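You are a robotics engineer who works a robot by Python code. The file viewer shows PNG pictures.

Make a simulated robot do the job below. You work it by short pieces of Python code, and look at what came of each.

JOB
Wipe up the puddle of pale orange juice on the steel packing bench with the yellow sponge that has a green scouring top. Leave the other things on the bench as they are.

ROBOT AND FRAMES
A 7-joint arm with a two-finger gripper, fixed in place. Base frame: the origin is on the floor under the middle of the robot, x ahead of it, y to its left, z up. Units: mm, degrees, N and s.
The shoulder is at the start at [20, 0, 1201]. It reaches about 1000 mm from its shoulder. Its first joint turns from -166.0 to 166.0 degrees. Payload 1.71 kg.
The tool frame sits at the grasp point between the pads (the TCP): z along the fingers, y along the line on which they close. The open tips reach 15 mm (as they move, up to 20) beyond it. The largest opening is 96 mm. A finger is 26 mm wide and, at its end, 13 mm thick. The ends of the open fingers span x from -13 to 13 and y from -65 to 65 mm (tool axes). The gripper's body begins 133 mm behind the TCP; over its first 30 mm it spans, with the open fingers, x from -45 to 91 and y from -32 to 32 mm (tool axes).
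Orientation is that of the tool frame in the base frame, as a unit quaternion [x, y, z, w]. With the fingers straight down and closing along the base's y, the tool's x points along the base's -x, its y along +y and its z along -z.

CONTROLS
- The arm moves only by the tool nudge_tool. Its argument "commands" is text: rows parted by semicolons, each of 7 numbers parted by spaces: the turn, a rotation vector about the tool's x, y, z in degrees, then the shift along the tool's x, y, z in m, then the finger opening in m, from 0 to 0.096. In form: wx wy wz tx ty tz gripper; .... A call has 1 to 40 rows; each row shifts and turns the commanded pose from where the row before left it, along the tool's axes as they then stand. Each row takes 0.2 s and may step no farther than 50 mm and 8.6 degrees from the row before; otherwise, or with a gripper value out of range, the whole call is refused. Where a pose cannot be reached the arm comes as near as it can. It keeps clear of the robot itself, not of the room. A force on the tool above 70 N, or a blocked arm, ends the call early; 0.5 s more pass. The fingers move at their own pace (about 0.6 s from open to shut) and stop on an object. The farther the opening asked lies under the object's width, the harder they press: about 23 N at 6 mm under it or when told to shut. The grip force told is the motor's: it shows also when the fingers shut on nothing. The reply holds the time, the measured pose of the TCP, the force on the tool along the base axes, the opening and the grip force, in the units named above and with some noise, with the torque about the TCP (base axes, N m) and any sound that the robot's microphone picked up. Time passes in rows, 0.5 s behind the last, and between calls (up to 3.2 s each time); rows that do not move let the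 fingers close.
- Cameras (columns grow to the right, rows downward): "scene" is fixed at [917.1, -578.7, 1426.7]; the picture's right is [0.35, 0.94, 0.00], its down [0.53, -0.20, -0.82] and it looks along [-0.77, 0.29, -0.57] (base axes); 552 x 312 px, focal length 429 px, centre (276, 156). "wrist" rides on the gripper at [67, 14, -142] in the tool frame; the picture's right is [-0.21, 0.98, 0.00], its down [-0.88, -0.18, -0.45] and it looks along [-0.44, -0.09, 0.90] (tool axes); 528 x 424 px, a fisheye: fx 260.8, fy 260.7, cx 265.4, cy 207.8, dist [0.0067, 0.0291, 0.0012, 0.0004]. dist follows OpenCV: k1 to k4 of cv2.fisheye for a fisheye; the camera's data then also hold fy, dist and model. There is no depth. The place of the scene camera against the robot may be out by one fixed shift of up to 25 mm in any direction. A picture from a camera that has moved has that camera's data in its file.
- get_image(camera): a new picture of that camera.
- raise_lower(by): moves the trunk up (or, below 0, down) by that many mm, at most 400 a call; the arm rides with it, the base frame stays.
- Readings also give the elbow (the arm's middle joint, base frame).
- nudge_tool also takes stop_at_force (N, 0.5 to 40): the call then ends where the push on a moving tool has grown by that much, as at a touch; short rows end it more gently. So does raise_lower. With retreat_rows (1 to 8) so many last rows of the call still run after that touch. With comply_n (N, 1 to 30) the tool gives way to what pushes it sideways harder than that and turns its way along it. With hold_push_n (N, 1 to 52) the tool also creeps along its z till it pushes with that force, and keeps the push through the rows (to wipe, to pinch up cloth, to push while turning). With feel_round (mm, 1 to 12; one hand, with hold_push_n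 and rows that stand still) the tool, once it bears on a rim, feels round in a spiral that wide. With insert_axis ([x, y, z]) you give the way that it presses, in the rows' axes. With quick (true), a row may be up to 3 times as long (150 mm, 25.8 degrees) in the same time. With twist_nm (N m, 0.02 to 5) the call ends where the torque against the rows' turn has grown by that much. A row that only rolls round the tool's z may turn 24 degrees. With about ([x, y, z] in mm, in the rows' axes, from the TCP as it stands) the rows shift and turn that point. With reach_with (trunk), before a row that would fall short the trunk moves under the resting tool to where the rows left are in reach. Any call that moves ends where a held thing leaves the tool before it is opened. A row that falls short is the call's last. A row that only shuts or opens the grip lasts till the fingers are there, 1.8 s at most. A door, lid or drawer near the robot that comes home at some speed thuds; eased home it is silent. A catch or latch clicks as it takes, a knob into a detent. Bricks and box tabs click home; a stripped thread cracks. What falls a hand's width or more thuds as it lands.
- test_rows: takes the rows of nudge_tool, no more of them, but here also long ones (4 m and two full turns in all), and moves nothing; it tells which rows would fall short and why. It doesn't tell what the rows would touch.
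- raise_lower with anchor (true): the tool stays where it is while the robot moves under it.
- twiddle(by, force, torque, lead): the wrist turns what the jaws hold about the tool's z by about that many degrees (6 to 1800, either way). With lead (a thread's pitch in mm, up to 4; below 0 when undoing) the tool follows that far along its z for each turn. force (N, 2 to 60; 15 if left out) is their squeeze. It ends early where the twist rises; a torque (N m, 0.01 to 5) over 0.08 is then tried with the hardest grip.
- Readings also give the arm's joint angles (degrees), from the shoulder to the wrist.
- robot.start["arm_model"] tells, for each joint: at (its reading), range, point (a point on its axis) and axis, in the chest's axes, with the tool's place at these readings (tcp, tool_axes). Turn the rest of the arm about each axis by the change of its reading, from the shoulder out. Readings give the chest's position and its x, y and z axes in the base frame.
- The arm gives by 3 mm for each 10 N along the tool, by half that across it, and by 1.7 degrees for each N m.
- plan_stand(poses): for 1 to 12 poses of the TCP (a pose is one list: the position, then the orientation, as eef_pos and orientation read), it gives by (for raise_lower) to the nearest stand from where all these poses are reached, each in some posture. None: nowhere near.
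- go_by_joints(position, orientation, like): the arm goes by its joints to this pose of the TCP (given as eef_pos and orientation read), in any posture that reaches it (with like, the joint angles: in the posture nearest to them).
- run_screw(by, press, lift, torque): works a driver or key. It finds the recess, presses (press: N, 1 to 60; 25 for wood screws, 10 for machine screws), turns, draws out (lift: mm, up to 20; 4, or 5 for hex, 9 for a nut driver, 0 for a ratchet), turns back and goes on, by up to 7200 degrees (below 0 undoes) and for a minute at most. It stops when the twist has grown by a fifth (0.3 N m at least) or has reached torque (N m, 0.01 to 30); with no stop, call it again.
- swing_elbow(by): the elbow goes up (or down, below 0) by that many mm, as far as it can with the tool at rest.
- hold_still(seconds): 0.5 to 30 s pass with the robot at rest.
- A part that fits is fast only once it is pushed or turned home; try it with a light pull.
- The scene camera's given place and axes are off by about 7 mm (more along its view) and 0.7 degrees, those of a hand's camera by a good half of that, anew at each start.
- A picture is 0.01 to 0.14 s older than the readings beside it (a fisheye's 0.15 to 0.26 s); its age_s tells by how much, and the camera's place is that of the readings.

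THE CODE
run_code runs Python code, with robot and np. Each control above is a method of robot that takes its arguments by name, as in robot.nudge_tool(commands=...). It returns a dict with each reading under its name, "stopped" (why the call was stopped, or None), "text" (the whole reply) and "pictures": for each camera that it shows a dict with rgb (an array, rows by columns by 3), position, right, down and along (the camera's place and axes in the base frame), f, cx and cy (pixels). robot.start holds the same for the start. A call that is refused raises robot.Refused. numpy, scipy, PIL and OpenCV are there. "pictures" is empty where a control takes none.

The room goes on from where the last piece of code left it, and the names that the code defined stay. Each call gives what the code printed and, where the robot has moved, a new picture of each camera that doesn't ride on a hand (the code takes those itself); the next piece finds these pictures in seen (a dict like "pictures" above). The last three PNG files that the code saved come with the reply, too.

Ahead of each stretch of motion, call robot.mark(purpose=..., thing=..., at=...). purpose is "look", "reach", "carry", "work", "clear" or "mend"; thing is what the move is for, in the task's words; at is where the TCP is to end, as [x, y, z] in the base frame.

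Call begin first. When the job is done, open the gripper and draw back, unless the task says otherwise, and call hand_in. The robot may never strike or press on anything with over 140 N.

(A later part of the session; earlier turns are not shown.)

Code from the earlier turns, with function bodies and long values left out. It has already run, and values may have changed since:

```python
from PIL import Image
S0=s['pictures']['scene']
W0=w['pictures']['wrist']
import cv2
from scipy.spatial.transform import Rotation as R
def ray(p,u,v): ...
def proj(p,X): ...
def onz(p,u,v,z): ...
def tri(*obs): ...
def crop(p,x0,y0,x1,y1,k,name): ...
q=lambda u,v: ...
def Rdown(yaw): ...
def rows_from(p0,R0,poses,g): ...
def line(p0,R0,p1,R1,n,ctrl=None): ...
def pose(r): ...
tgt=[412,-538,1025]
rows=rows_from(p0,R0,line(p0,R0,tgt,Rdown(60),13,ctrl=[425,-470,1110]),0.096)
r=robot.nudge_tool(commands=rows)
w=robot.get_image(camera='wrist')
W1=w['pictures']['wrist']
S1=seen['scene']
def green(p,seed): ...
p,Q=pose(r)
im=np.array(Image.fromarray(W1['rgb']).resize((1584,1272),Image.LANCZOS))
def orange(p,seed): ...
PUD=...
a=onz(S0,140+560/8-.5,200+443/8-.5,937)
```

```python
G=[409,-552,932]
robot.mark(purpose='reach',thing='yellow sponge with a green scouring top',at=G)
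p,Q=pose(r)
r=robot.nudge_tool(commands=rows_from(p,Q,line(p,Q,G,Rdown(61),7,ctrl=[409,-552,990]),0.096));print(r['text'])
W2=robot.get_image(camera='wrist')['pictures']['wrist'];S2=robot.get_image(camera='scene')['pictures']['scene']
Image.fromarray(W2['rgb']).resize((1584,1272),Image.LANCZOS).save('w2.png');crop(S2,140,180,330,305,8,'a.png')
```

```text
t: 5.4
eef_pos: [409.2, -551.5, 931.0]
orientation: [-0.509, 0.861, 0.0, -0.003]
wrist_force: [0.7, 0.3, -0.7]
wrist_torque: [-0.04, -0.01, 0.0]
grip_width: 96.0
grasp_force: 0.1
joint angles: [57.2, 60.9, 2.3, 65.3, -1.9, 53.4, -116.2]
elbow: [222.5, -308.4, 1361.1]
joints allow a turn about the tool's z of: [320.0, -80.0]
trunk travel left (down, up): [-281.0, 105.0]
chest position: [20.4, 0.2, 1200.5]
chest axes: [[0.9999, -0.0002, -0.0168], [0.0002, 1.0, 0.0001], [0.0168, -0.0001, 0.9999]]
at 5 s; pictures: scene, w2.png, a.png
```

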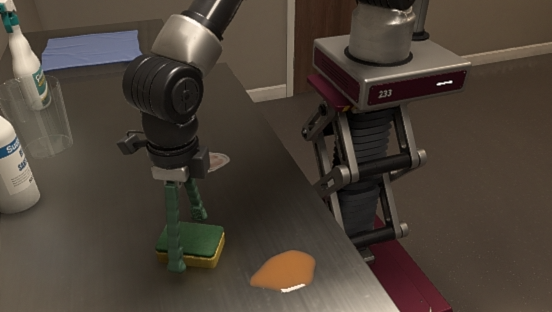

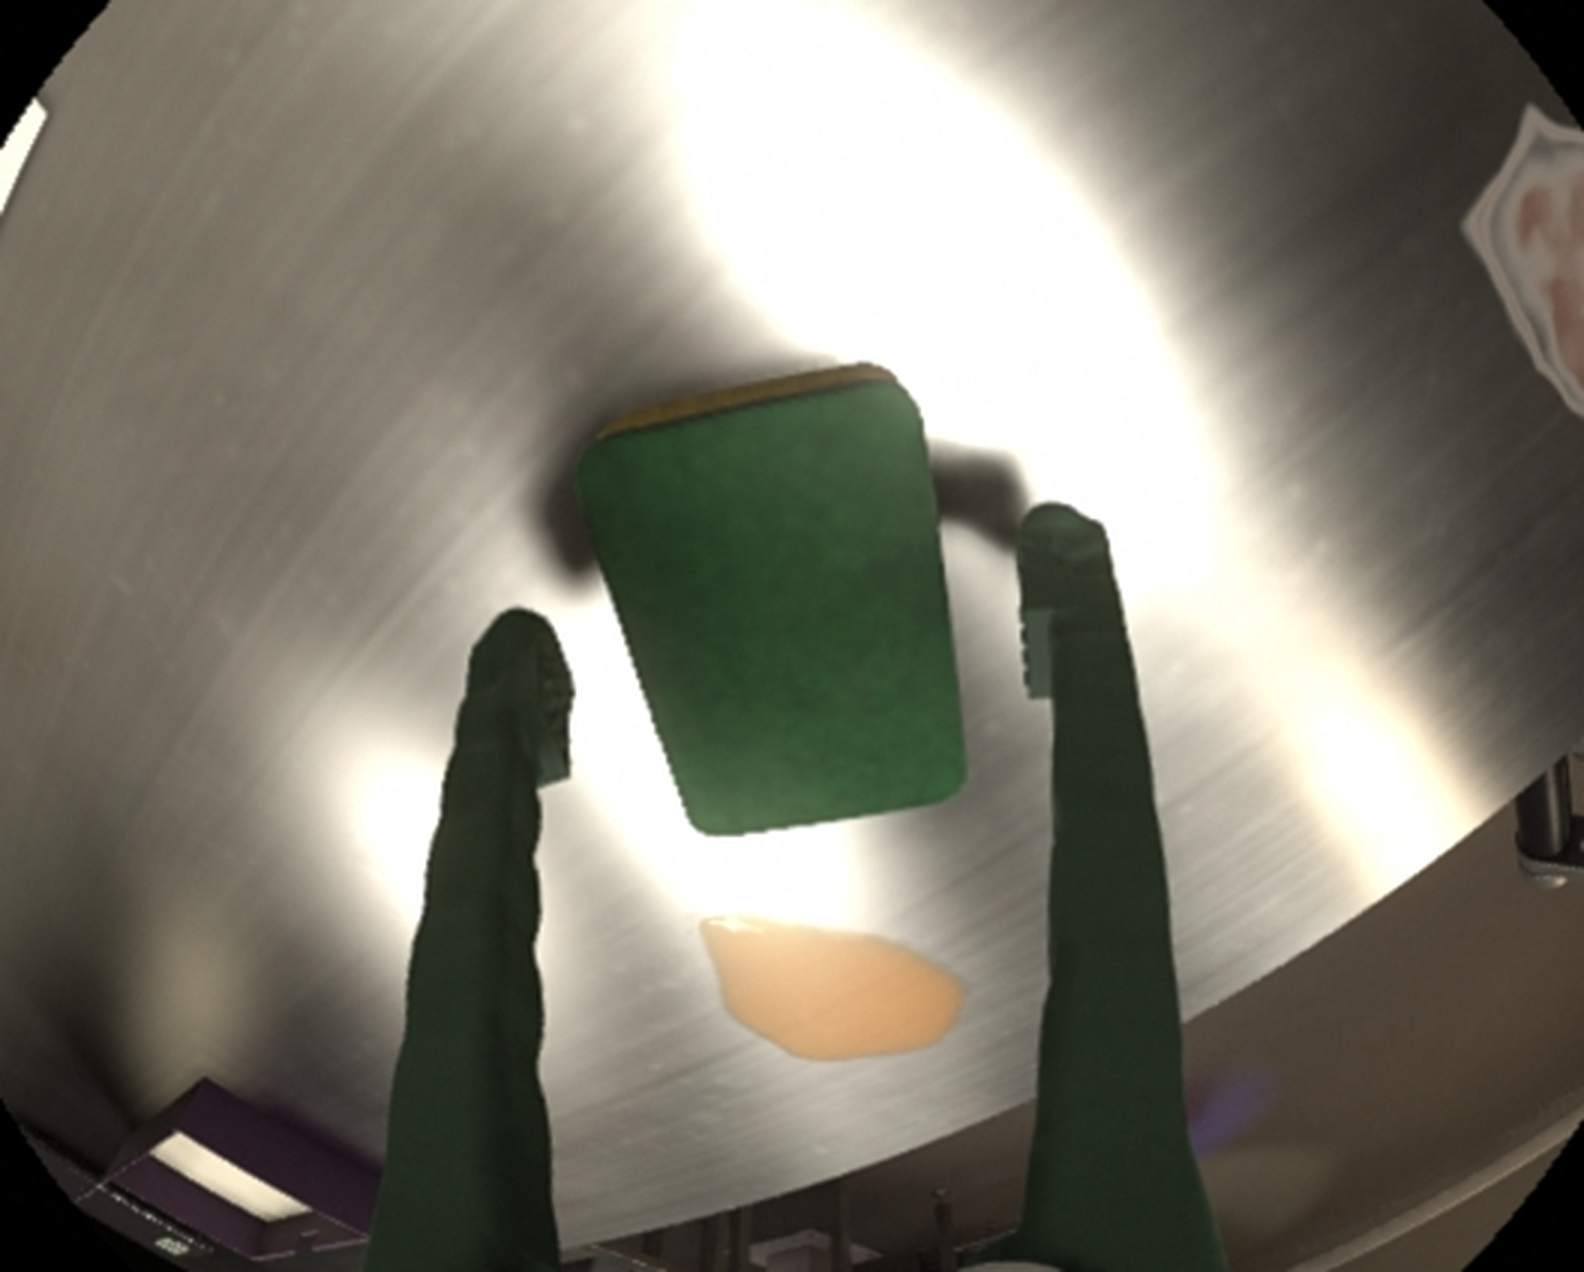

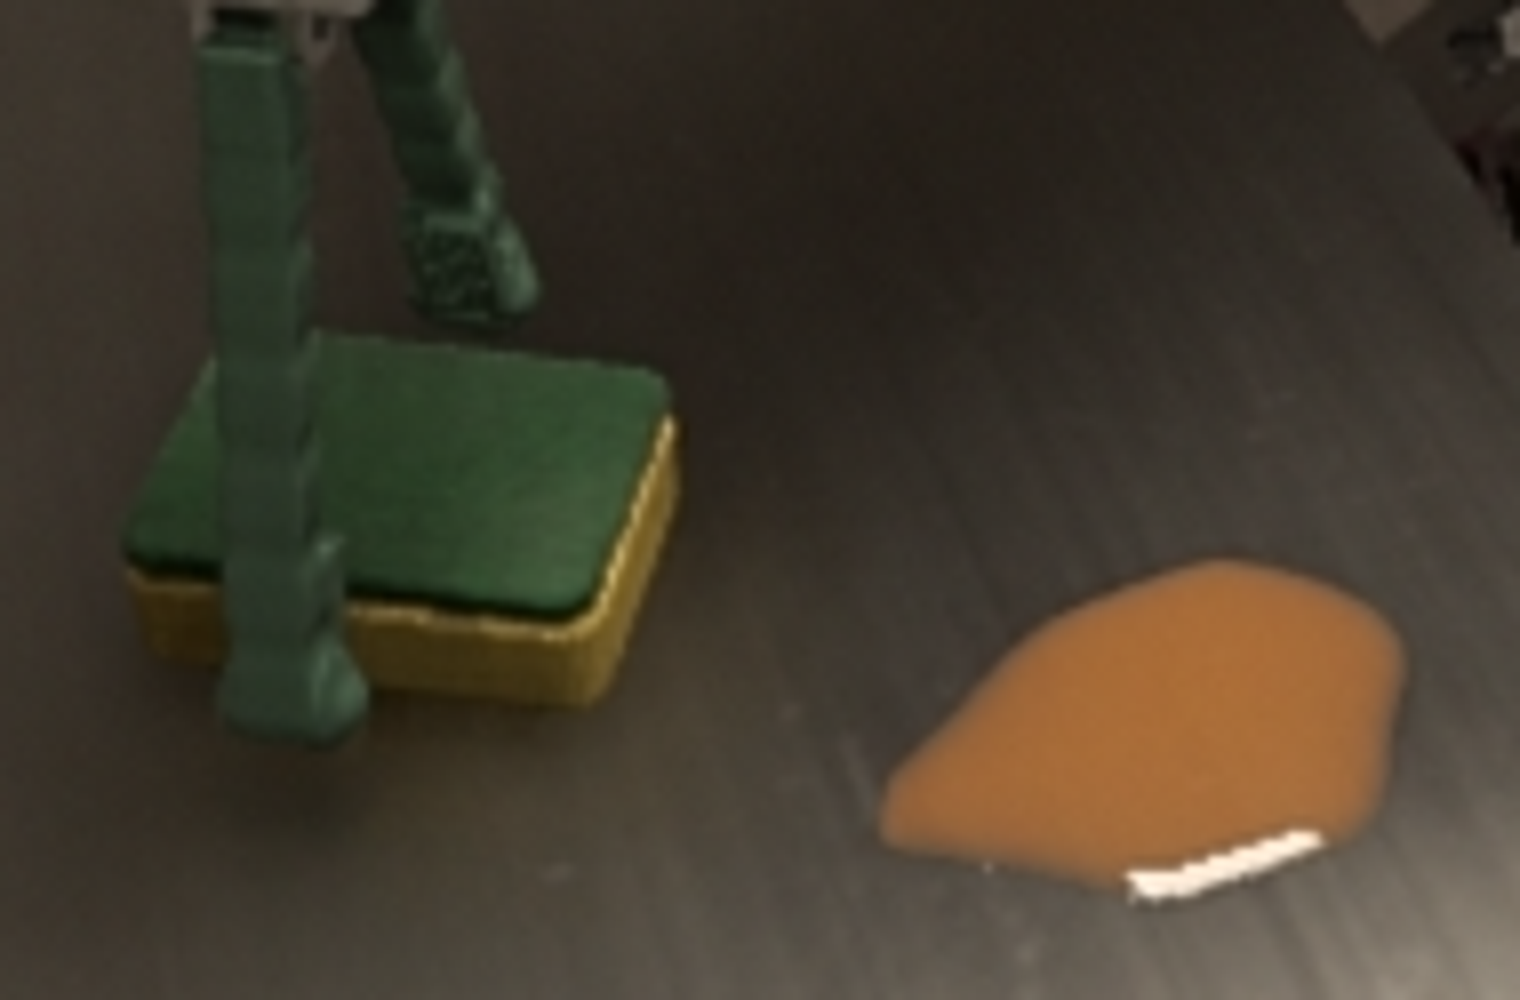

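```python
for z in (925,928,931,934,937,940):
    for nm,pp,sd in (('W1',W1,(250,150)),('W2',W2,(255,200))):
        c=green(pp,sd);P=np.array([onz(pp,u,v,z)[:2] for u,v in c],np.float32)
        rc=cv2.minAreaRect(P);print(z,nm,np.round(rc[0],1),np.round(rc[1],1),round(rc[2],1))
print('stain',tri((W2,*q(1461,228)),(W1,*q(1256,165))),tri((W2,*q(1529,103)),(W1,*q(1310,72))))
print('paper',tri((W2,*q(48,113)),(W1,*q(220,123))))
print('pud tip',tri((W2,*q(699,921)),(W0,*q(342,588))))
p,Q=pose(r)
for y in(-58,58): print((proj(S2,p+Q.apply([0,y,15]))-[140,180]+.5)*8)
for z in (937,934,931):print((proj(S2,[409,-552,z])-[140,180]+.5)*8)
```

```text
925 W1 [ 414.2 -552. ] [99.7 67.1] 61.2
925 W2 [ 417.5 -548.1] [101.9  70. ] 60.5
928 W1 [ 413.6 -552.5] [98.4 66.2] 61.2
928 W2 [ 416.5 -549.2] [99.8 68.6] 60.5
931 W1 [ 412.9 -553. ] [97.2 65.4] 61.2
931 W2 [ 415.5 -550.4] [97.8 67.2] 60.5
934 W1 [ 412.3 -553.5] [95.9 64.6] 61.2
934 W2 [ 414.4 -551.6] [95.7 65.8] 60.5
937 W1 [ 411.6 -553.9] [94.7 63.7] 61.2
937 W2 [ 413.4 -552.7] [93.7 64.4] 60.5
940 W1 [ 410.9 -554.4] [93.4 62.9] 61.2
940 W2 [ 412.4 -553.9] [91.6 63. ] 60.5
stain (array([ 214.1, -517.5,  902.4]), [np.float64(2.0), np.float64(2.0)]) (array([ 171.4, -532.4,  901.4]), [np.float64(1.2), np.float64(1.2)])
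paper (array([ 471.9, -788.8,  901.9]), [np.float64(1.5), np.float64(1.5)])
pud tip (array([ 505.4, -485.7,  907.3]), [np.float64(2.7), np.float64(2.7)])
[233.24911057 765.27637531]
[421.50986421 339.00015779]
[318.0960068  462.85766896]
[320.03298958 473.71134365]
[321.96030053 484.51082326]
at 5 s; pictures: none, as the robot has not moved
```

```python
GR=0.056
robot.mark(purpose='reach',thing='yellow sponge with a green scouring top',at=[411,-549,931])
r=robot.nudge_tool(commands=f'0 0 0 -0.003 0 0 0.085; 0 0 0 0 0 0 {GR}; 0 0 0 0 0 0 {GR}');print(r['text'])
W3=robot.get_image(camera='wrist')['pictures']['wrist'];S3=robot.get_image(camera='scene')['pictures']['scene']
Image.fromarray(W3['rgb']).resize((1056,848),Image.LANCZOS).save('w2.png');crop(S3,140,180,330,305,6,'a.png')
```

```text
t: 6.5
eef_pos: [411.0, -550.0, 931.9]
orientation: [-0.509, 0.861, 0.001, -0.003]
wrist_force: [0.0, -0.4, 0.9]
mean force: [0.19, -0.49, 1.21]
wrist_torque: [-0.01, 0.01, 0.0]
grip_width: 56.1
grasp_force: 2.0
joint angles: [57.0, 60.7, 2.3, 65.6, -2.0, 53.5, -116.0]
elbow: [223.8, -305.9, 1365.0]
joints allow a turn about the tool's z of: [320.0, -80.0]
trunk travel left (down, up): [-281.0, 105.0]
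chest position: [20.2, 0.4, 1200.5]
chest axes: [[0.9999, -0.0002, -0.0166], [0.0002, 1.0, -0.0001], [0.0166, 0.0001, 0.9999]]
at 7 s; pictures: scene, w2.png, a.png
```

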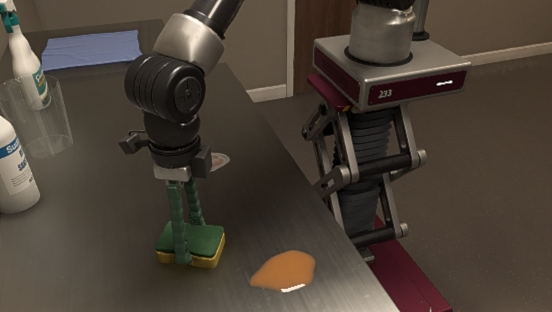

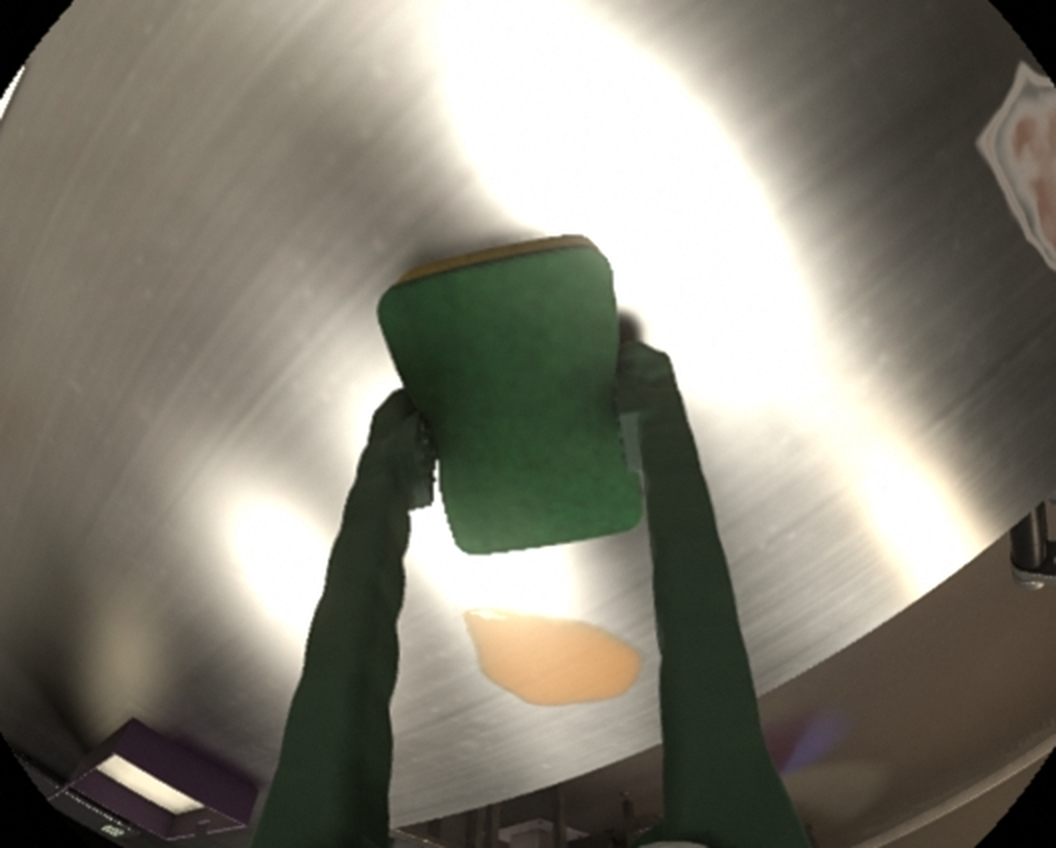

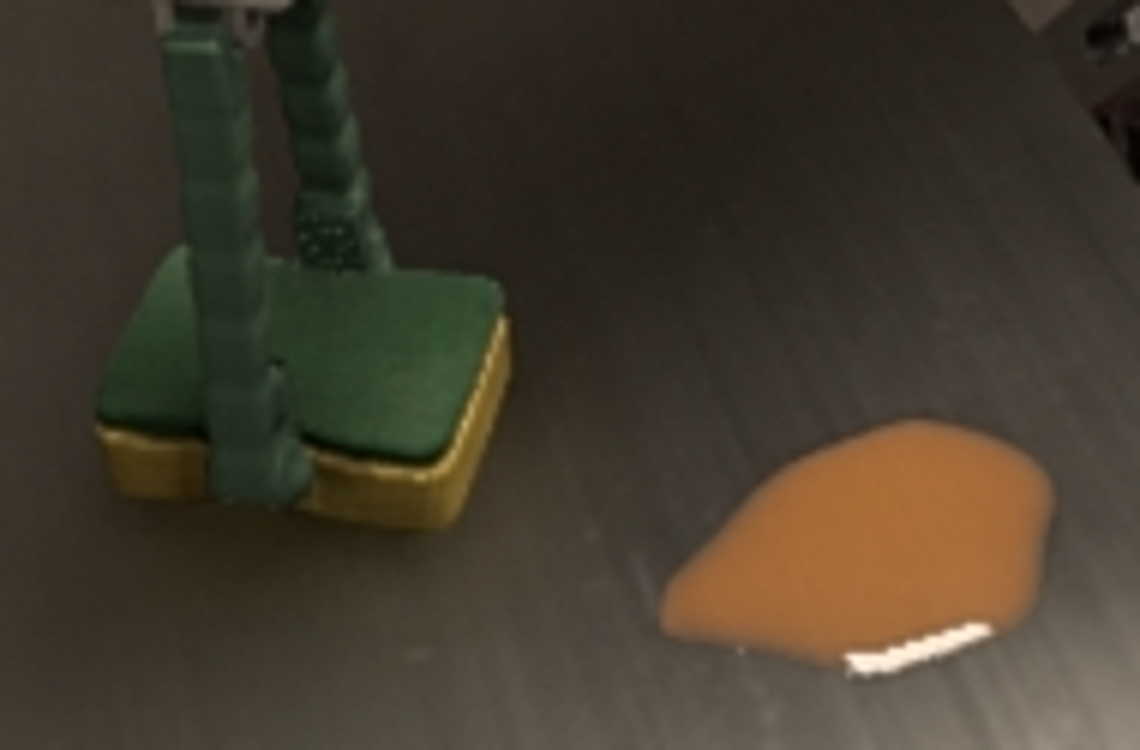

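```python
GR=0.044
r=robot.nudge_tool(commands=f'0 0 0 0 0 0 {GR}; 0 0 0 0 0 0 {GR}');print(r['text'])
W3=robot.get_image(camera='wrist')['pictures']['wrist'];S3=robot.get_image(camera='scene')['pictures']['scene']
Image.fromarray(W3['rgb']).resize((1056,848),Image.LANCZOS).save('w2.png');crop(S3,140,180,330,305,6,'a.png')
```

```text
t: 7.5
eef_pos: [410.8, -549.7, 932.0]
orientation: [-0.51, 0.86, 0.002, -0.004]
wrist_force: [-0.2, -0.3, 3.8]
mean force: [0.02, -0.29, 1.83]
wrist_torque: [0.0, -0.01, -0.03]
grip_width: 45.4
grasp_force: 4.1
joint angles: [56.9, 60.6, 2.3, 65.7, -2.0, 53.4, -115.9]
elbow: [223.8, -305.9, 1365.0]
joints allow a turn about the tool's z of: [320.0, -80.0]
trunk travel left (down, up): [-281.0, 105.0]
chest position: [20.2, 0.4, 1200.5]
chest axes: [[0.9999, -0.0002, -0.0165], [0.0002, 1.0, -0.0001], [0.0165, 0.0, 0.9999]]
at 8 s; pictures: scene, w2.png, a.png
```

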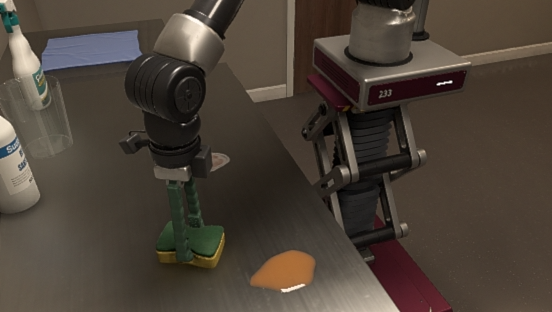

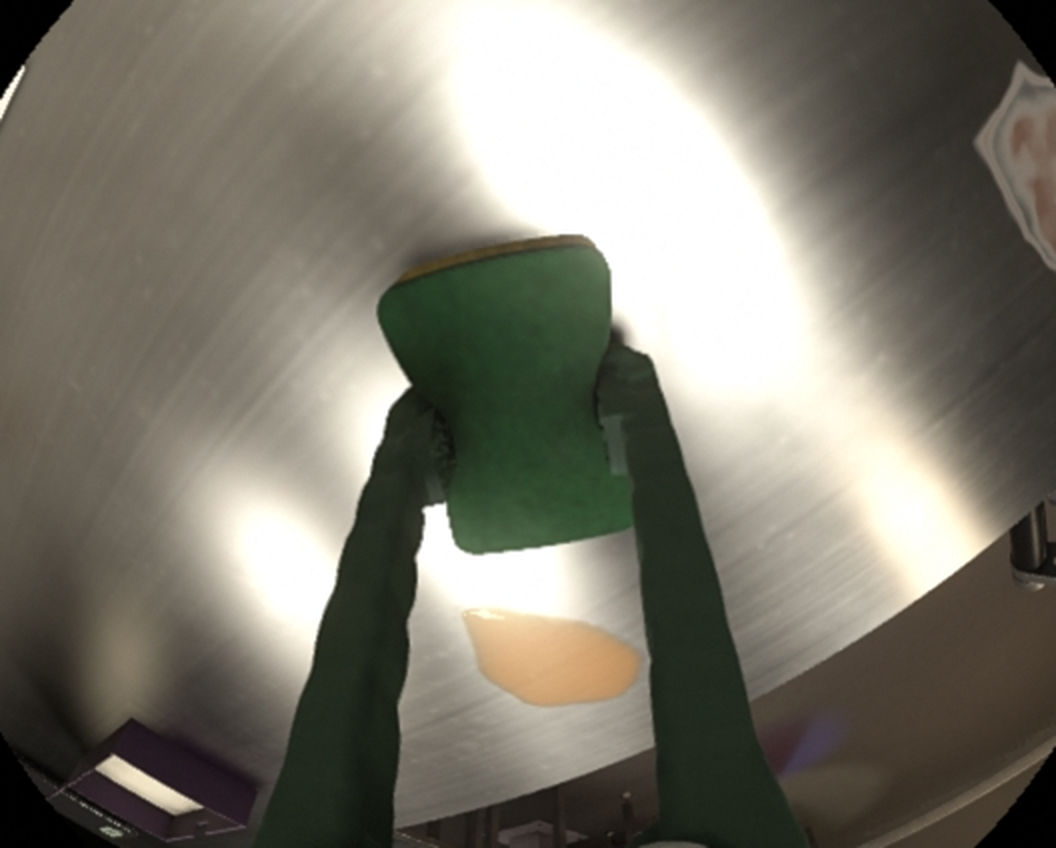

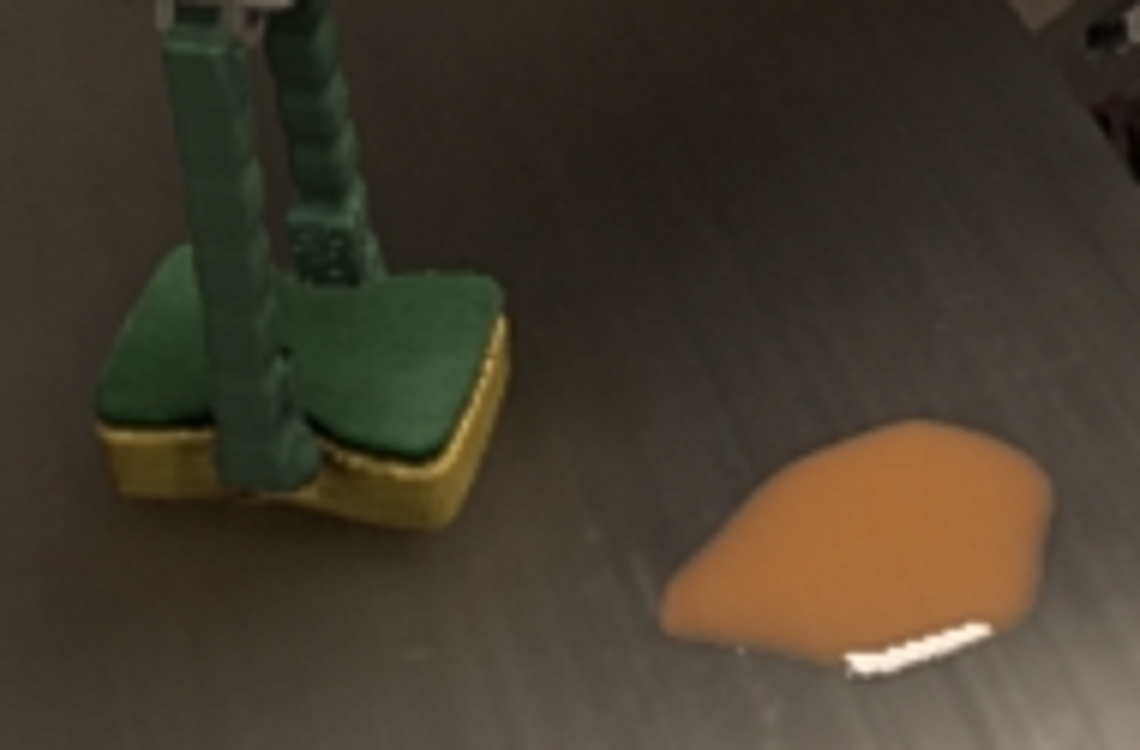

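```python
GR=0.040
A=[501,-343,935]
p,Q=pose(r);n=13;poses=[]
P0=p;P1=p+[0,0,60];P2=np.array(A)+[0,0,60];P3=np.array(A,float)
for i in range(1,n+1):
    t=i/n;s=0.5*t+0.5*(1-np.cos(np.pi*t))/2
    pos=(1-s)**3*P0+3*s*(1-s)**2*P1+3*s*s*(1-s)*P2+s**3*P3
    a=3*t*t-2*t**3
    poses.append((pos,Q*R.from_rotvec((Q.inv()*Rdown(0)).as_rotvec()*a)))
rows=rows_from(p,Q,poses,GR)
print(robot.test_rows(commands=rows+f'; 0 0 0 0 -0.19 0.005 {GR}')['text'])
robot.mark(purpose='carry',thing='yellow sponge with a green scouring top',at=A)
r=robot.nudge_tool(commands=rows);print(r['text'])
def look():
    global W,S
    W=robot.get_image(camera='wrist')['pictures']['wrist'];S=robot.get_image(camera='scene')['pictures']['scene']
    Image.fromarray(W['rgb']).resize((1056,848),Image.LANCZOS).save('w2.png');crop(S,150,190,400,312,6,'a.png')
look()
```

```text
every row is in reach
t: 10.5
eef_pos: [501.5, -345.0, 934.9]
orientation: [0.001, 1.0, 0.001, 0.0]
wrist_force: [0.3, -0.1, 2.0]
wrist_torque: [0.01, 0.0, -0.02]
grip_width: 39.0
grasp_force: 5.8
joint angles: [28.4, 50.0, -12.7, 90.7, 16.2, 40.5, -48.8]
elbow: [309.3, -167.8, 1431.7]
joints allow a turn about the tool's z of: [250.0, -180.0]
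trunk travel left (down, up): [-281.0, 105.0]
chest position: [20.2, 0.2, 1200.5]
chest axes: [[0.9999, -0.0001, -0.0166], [0.0001, 1.0, 0.0001], [0.0166, -0.0001, 0.9999]]
at 10 s; pictures: scene, w2.png, a.png
```

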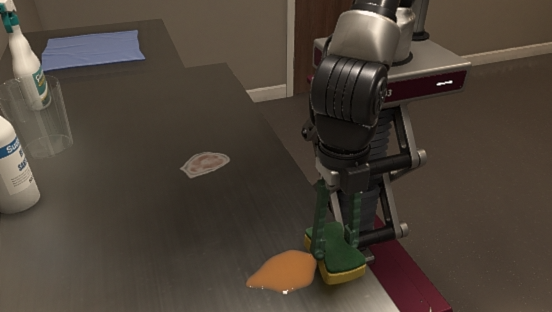

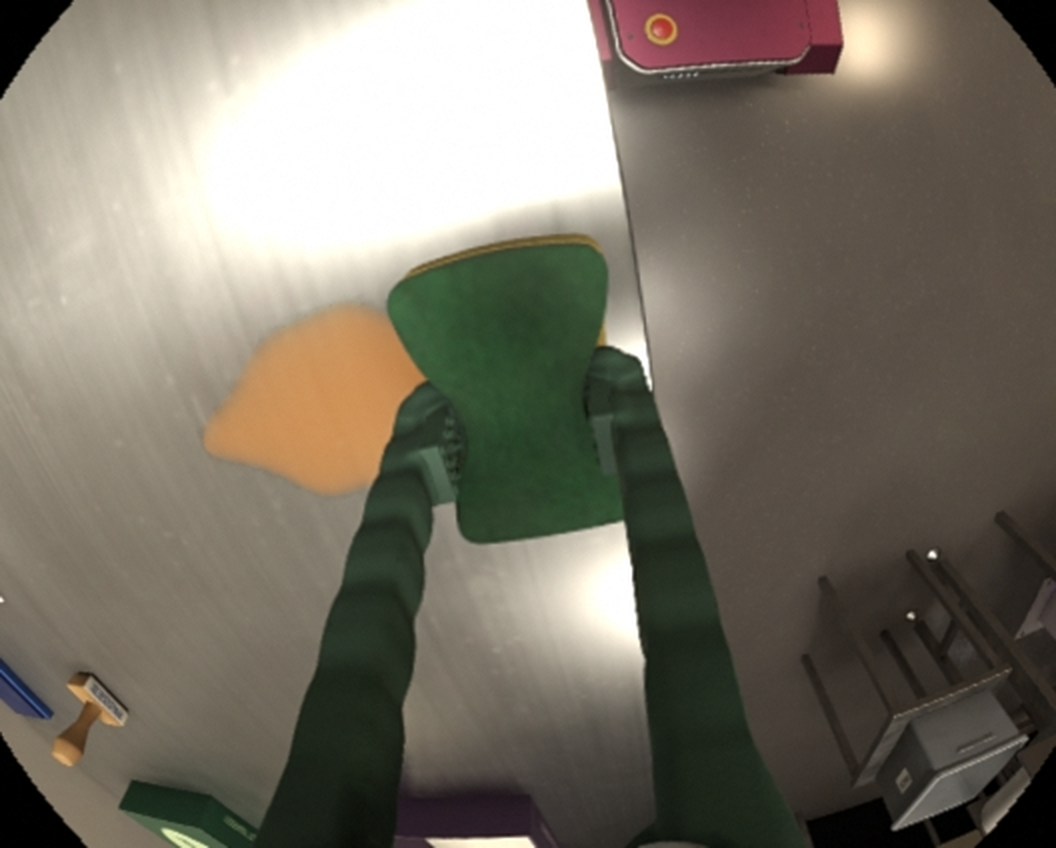

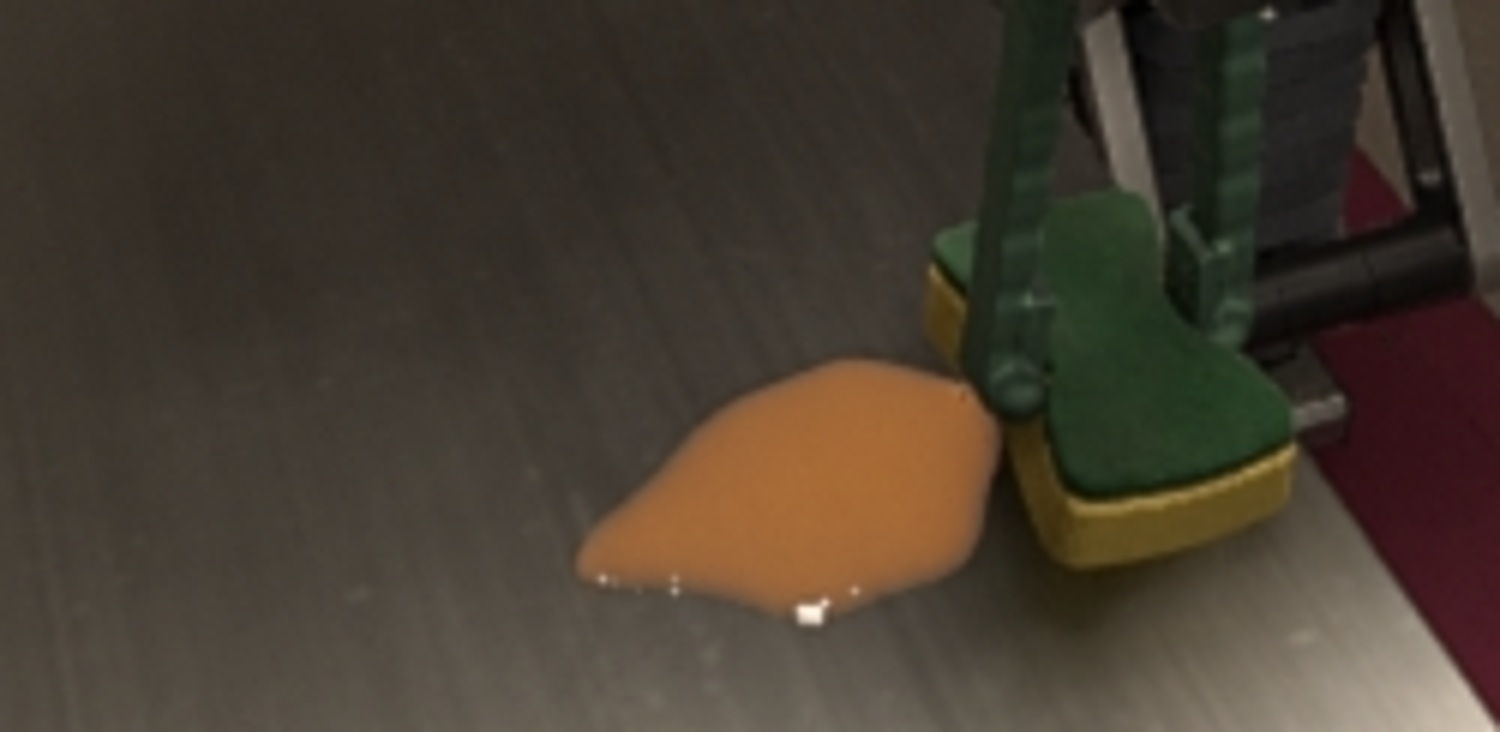

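```python
P=np.array([onz(W,u,v,905)[:2] for u,v in orange(W,(160,200))]);print(P.min(0),P.max(0),P[P[:,1].argmin()])
P=np.array([onz(W,u,v,936)[:2] for u,v in [(250,124),(265,267)]]);print(P)
P=np.array([onz(S,u,v,906)[:2] for u,v in orange(S,(287,270))]);print(P.min(0),P.max(0),cv2.contourArea(P.astype(np.float32)))
Sa,Wa=S,W
```

```text
[ 464.29684959 -487.85179975] [ 537.11888188 -381.43136469] [ 502.10903335 -487.85179975]
[[ 453.21785662 -341.57067082]
 [ 548.85332841 -353.61135876]]
[ 465.68448099 -474.33653468] [ 563.00888123 -290.50824526] 7797.885553583503
at 10 s; pictures: none, as the robot has not moved
```

```python
robot.mark(purpose='work',thing='puddle of pale orange juice',at=[501,-523,931])
steps=[0,0,2,4]+[6]*28+[3,1]
rows='; '.join(f'0 0 0 0 {-s/1000} 0 {GR}' for s in steps)
r=robot.nudge_tool(commands=rows,hold_push_n=4);print(r['text']);look()
```

```text
t: 17.6
eef_pos: [501.5, -521.2, 931.5]
orientation: [0.001, 1.0, 0.003, 0.0]
wrist_force: [-0.3, 2.2, 4.0]
wrist_torque: [0.08, 0.06, -0.02]
grip_width: 39.4
grasp_force: 6.4
joint angles: [43.7, 66.9, -12.0, 52.6, 13.8, 61.2, -55.1]
elbow: [294.8, -271.0, 1324.6]
joints allow a turn about the tool's z of: [240.0, -130.0]
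trunk travel left (down, up): [-281.0, 105.0]
chest position: [20.0, 0.6, 1200.4]
chest axes: [[0.9999, -0.0001, -0.0164], [0.0001, 1.0, -0.0003], [0.0164, 0.0003, 0.9999]]
at 18 s; pictures: scene, w2.png, a.png
```

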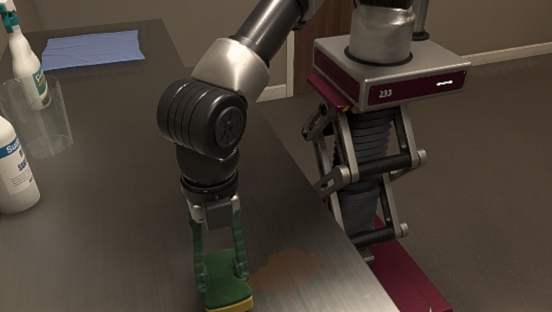

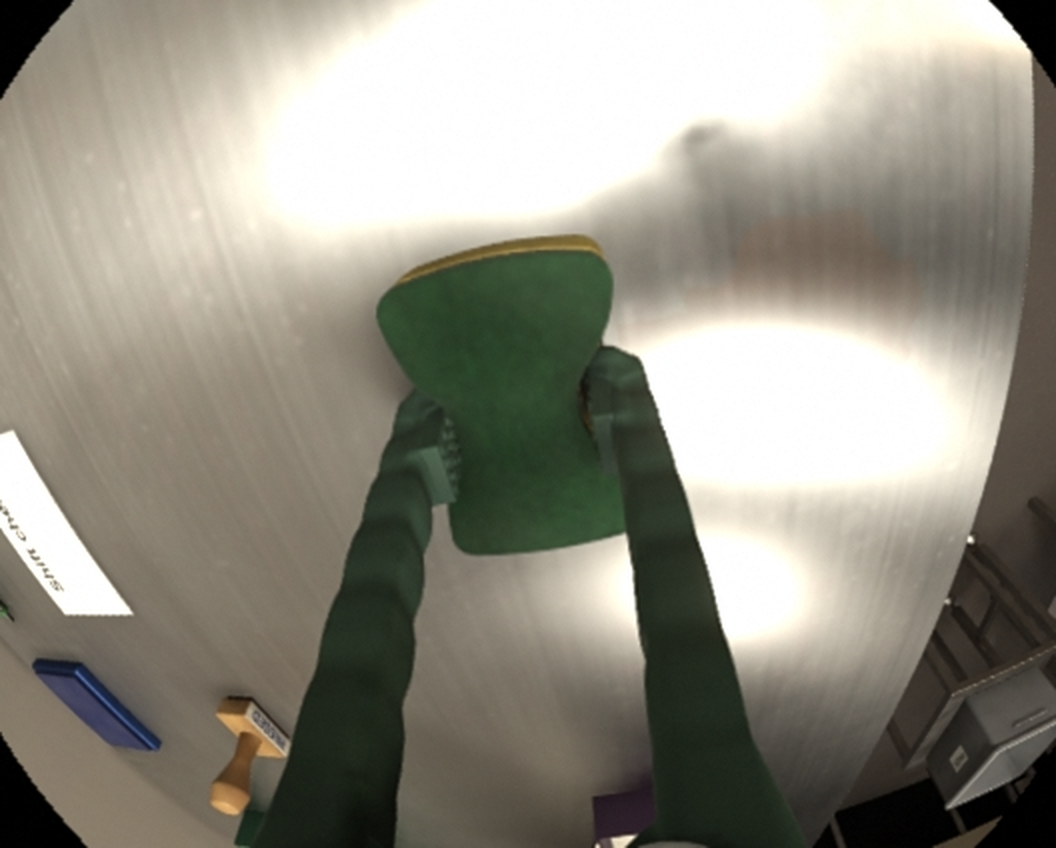

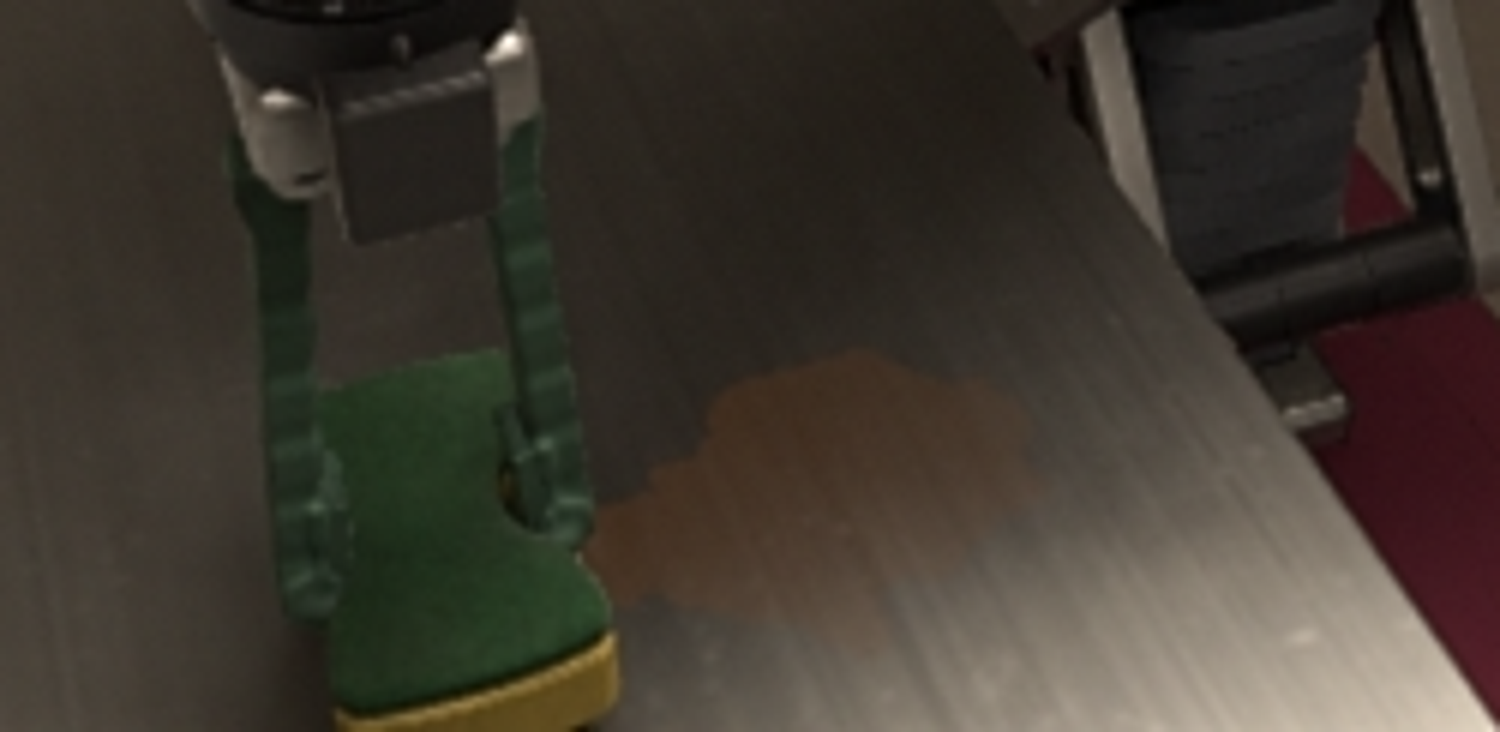

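```python
Sb,Wb=S,W
robot.mark(purpose='work',thing='puddle of pale orange juice',at=[501,-340,930])
steps=[2,5]+[7]*24+[5,2]
rows='; '.join(f'0 0 0 0 {s/1000} 0 {GR}' for s in steps)
r=robot.nudge_tool(commands=rows,hold_push_n=6);print(r['text']);look()
```

```text
t: 23.5
eef_pos: [503.4, -341.9, 926.9]
orientation: [0.001, 1.0, -0.001, 0.002]
wrist_force: [0.1, -2.9, 6.6]
wrist_torque: [-0.09, 0.04, 0.01]
grip_width: 39.4
grasp_force: 7.3
joint angles: [29.4, 50.4, -10.9, 91.1, 14.3, 39.0, -47.3]
elbow: [308.6, -171.0, 1429.9]
joints allow a turn about the tool's z of: [250.0, -180.0]
trunk travel left (down, up): [-281.0, 105.0]
chest position: [19.9, 0.4, 1200.4]
chest axes: [[0.9999, 0.0, -0.0163], [0.0, 1.0, -0.0001], [0.0163, 0.0001, 0.9999]]
at 24 s; pictures: scene, w2.png, a.png
```

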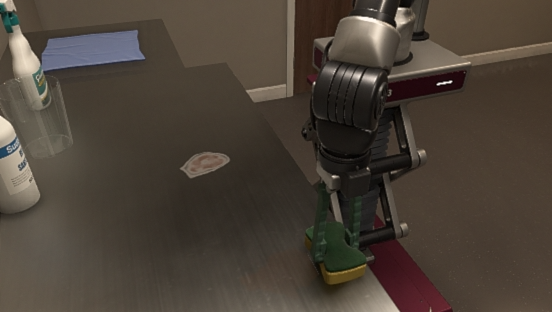

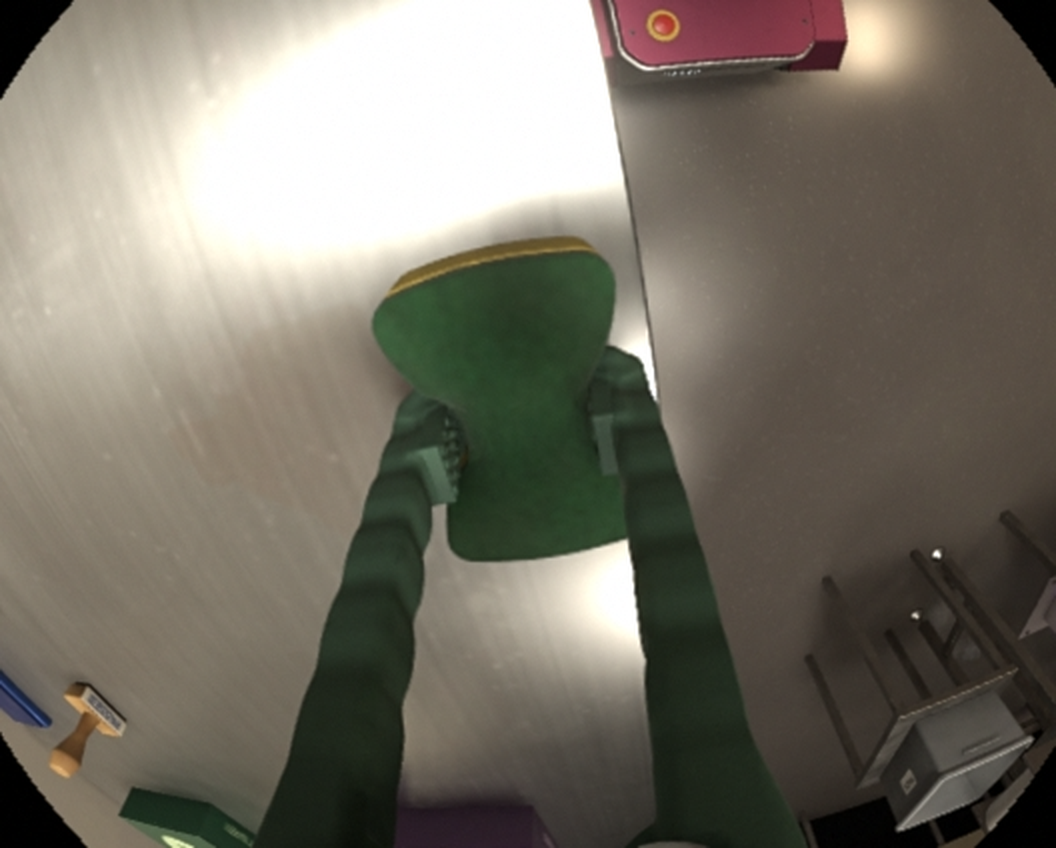

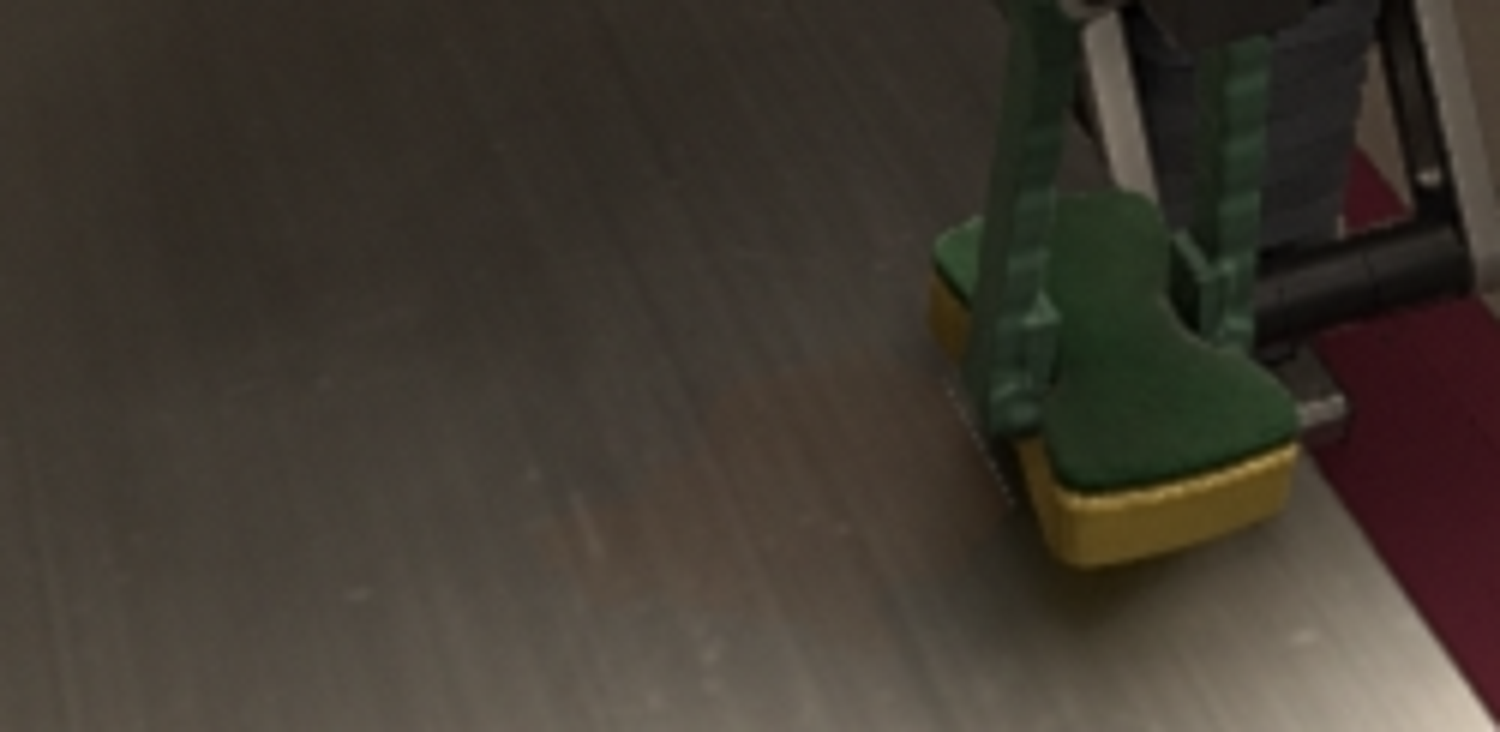

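```python
Sc,Wc=S,W
robot.mark(purpose='work',thing='puddle of pale orange juice',at=[502,-535,929])
steps=[2,4]+[6]*30+[4,3,1]
rows='; '.join(f'0 0 0 0.00003 {-s/1000} 0 {GR}' for s in steps)
r=robot.nudge_tool(commands=rows,hold_push_n=5.5);print(r['text']);look()
Sd,Wd=S,W
def tint(p):
    a=cv2.GaussianBlur(p['rgb'].astype(np.float32),(0,0),1.0)
    t=np.log((a[...,0]+1)/(a[...,2]+1))[225:312,200:370]
    t-=np.median(t[:20,40:120]);return np.clip(128+t*500,0,255).astype(np.uint8)
Image.fromarray(np.vstack([tint(x) for x in (Sb,Sc,Sd)])).resize((170*5,87*15),Image.BICUBIC).save('t.png')
```

```text
t: 30.9
eef_pos: [501.7, -532.8, 929.5]
orientation: [0.0, 1.0, 0.003, 0.001]
wrist_force: [0.3, 2.3, 5.6]
wrist_torque: [0.06, -0.02, 0.0]
grip_width: 39.4
grasp_force: 6.7
joint angles: [45.4, 68.9, -10.2, 48.4, 11.9, 63.1, -54.4]
elbow: [286.2, -282.2, 1311.4]
joints allow a turn about the tool's z of: [240.0, -130.0]
trunk travel left (down, up): [-281.0, 105.0]
chest position: [20.0, 0.8, 1200.4]
chest axes: [[0.9999, 0.0, -0.0164], [0.0, 1.0, -0.0004], [0.0164, 0.0004, 0.9999]]
at 31 s; pictures: scene, w2.png, a.png, t.png
```

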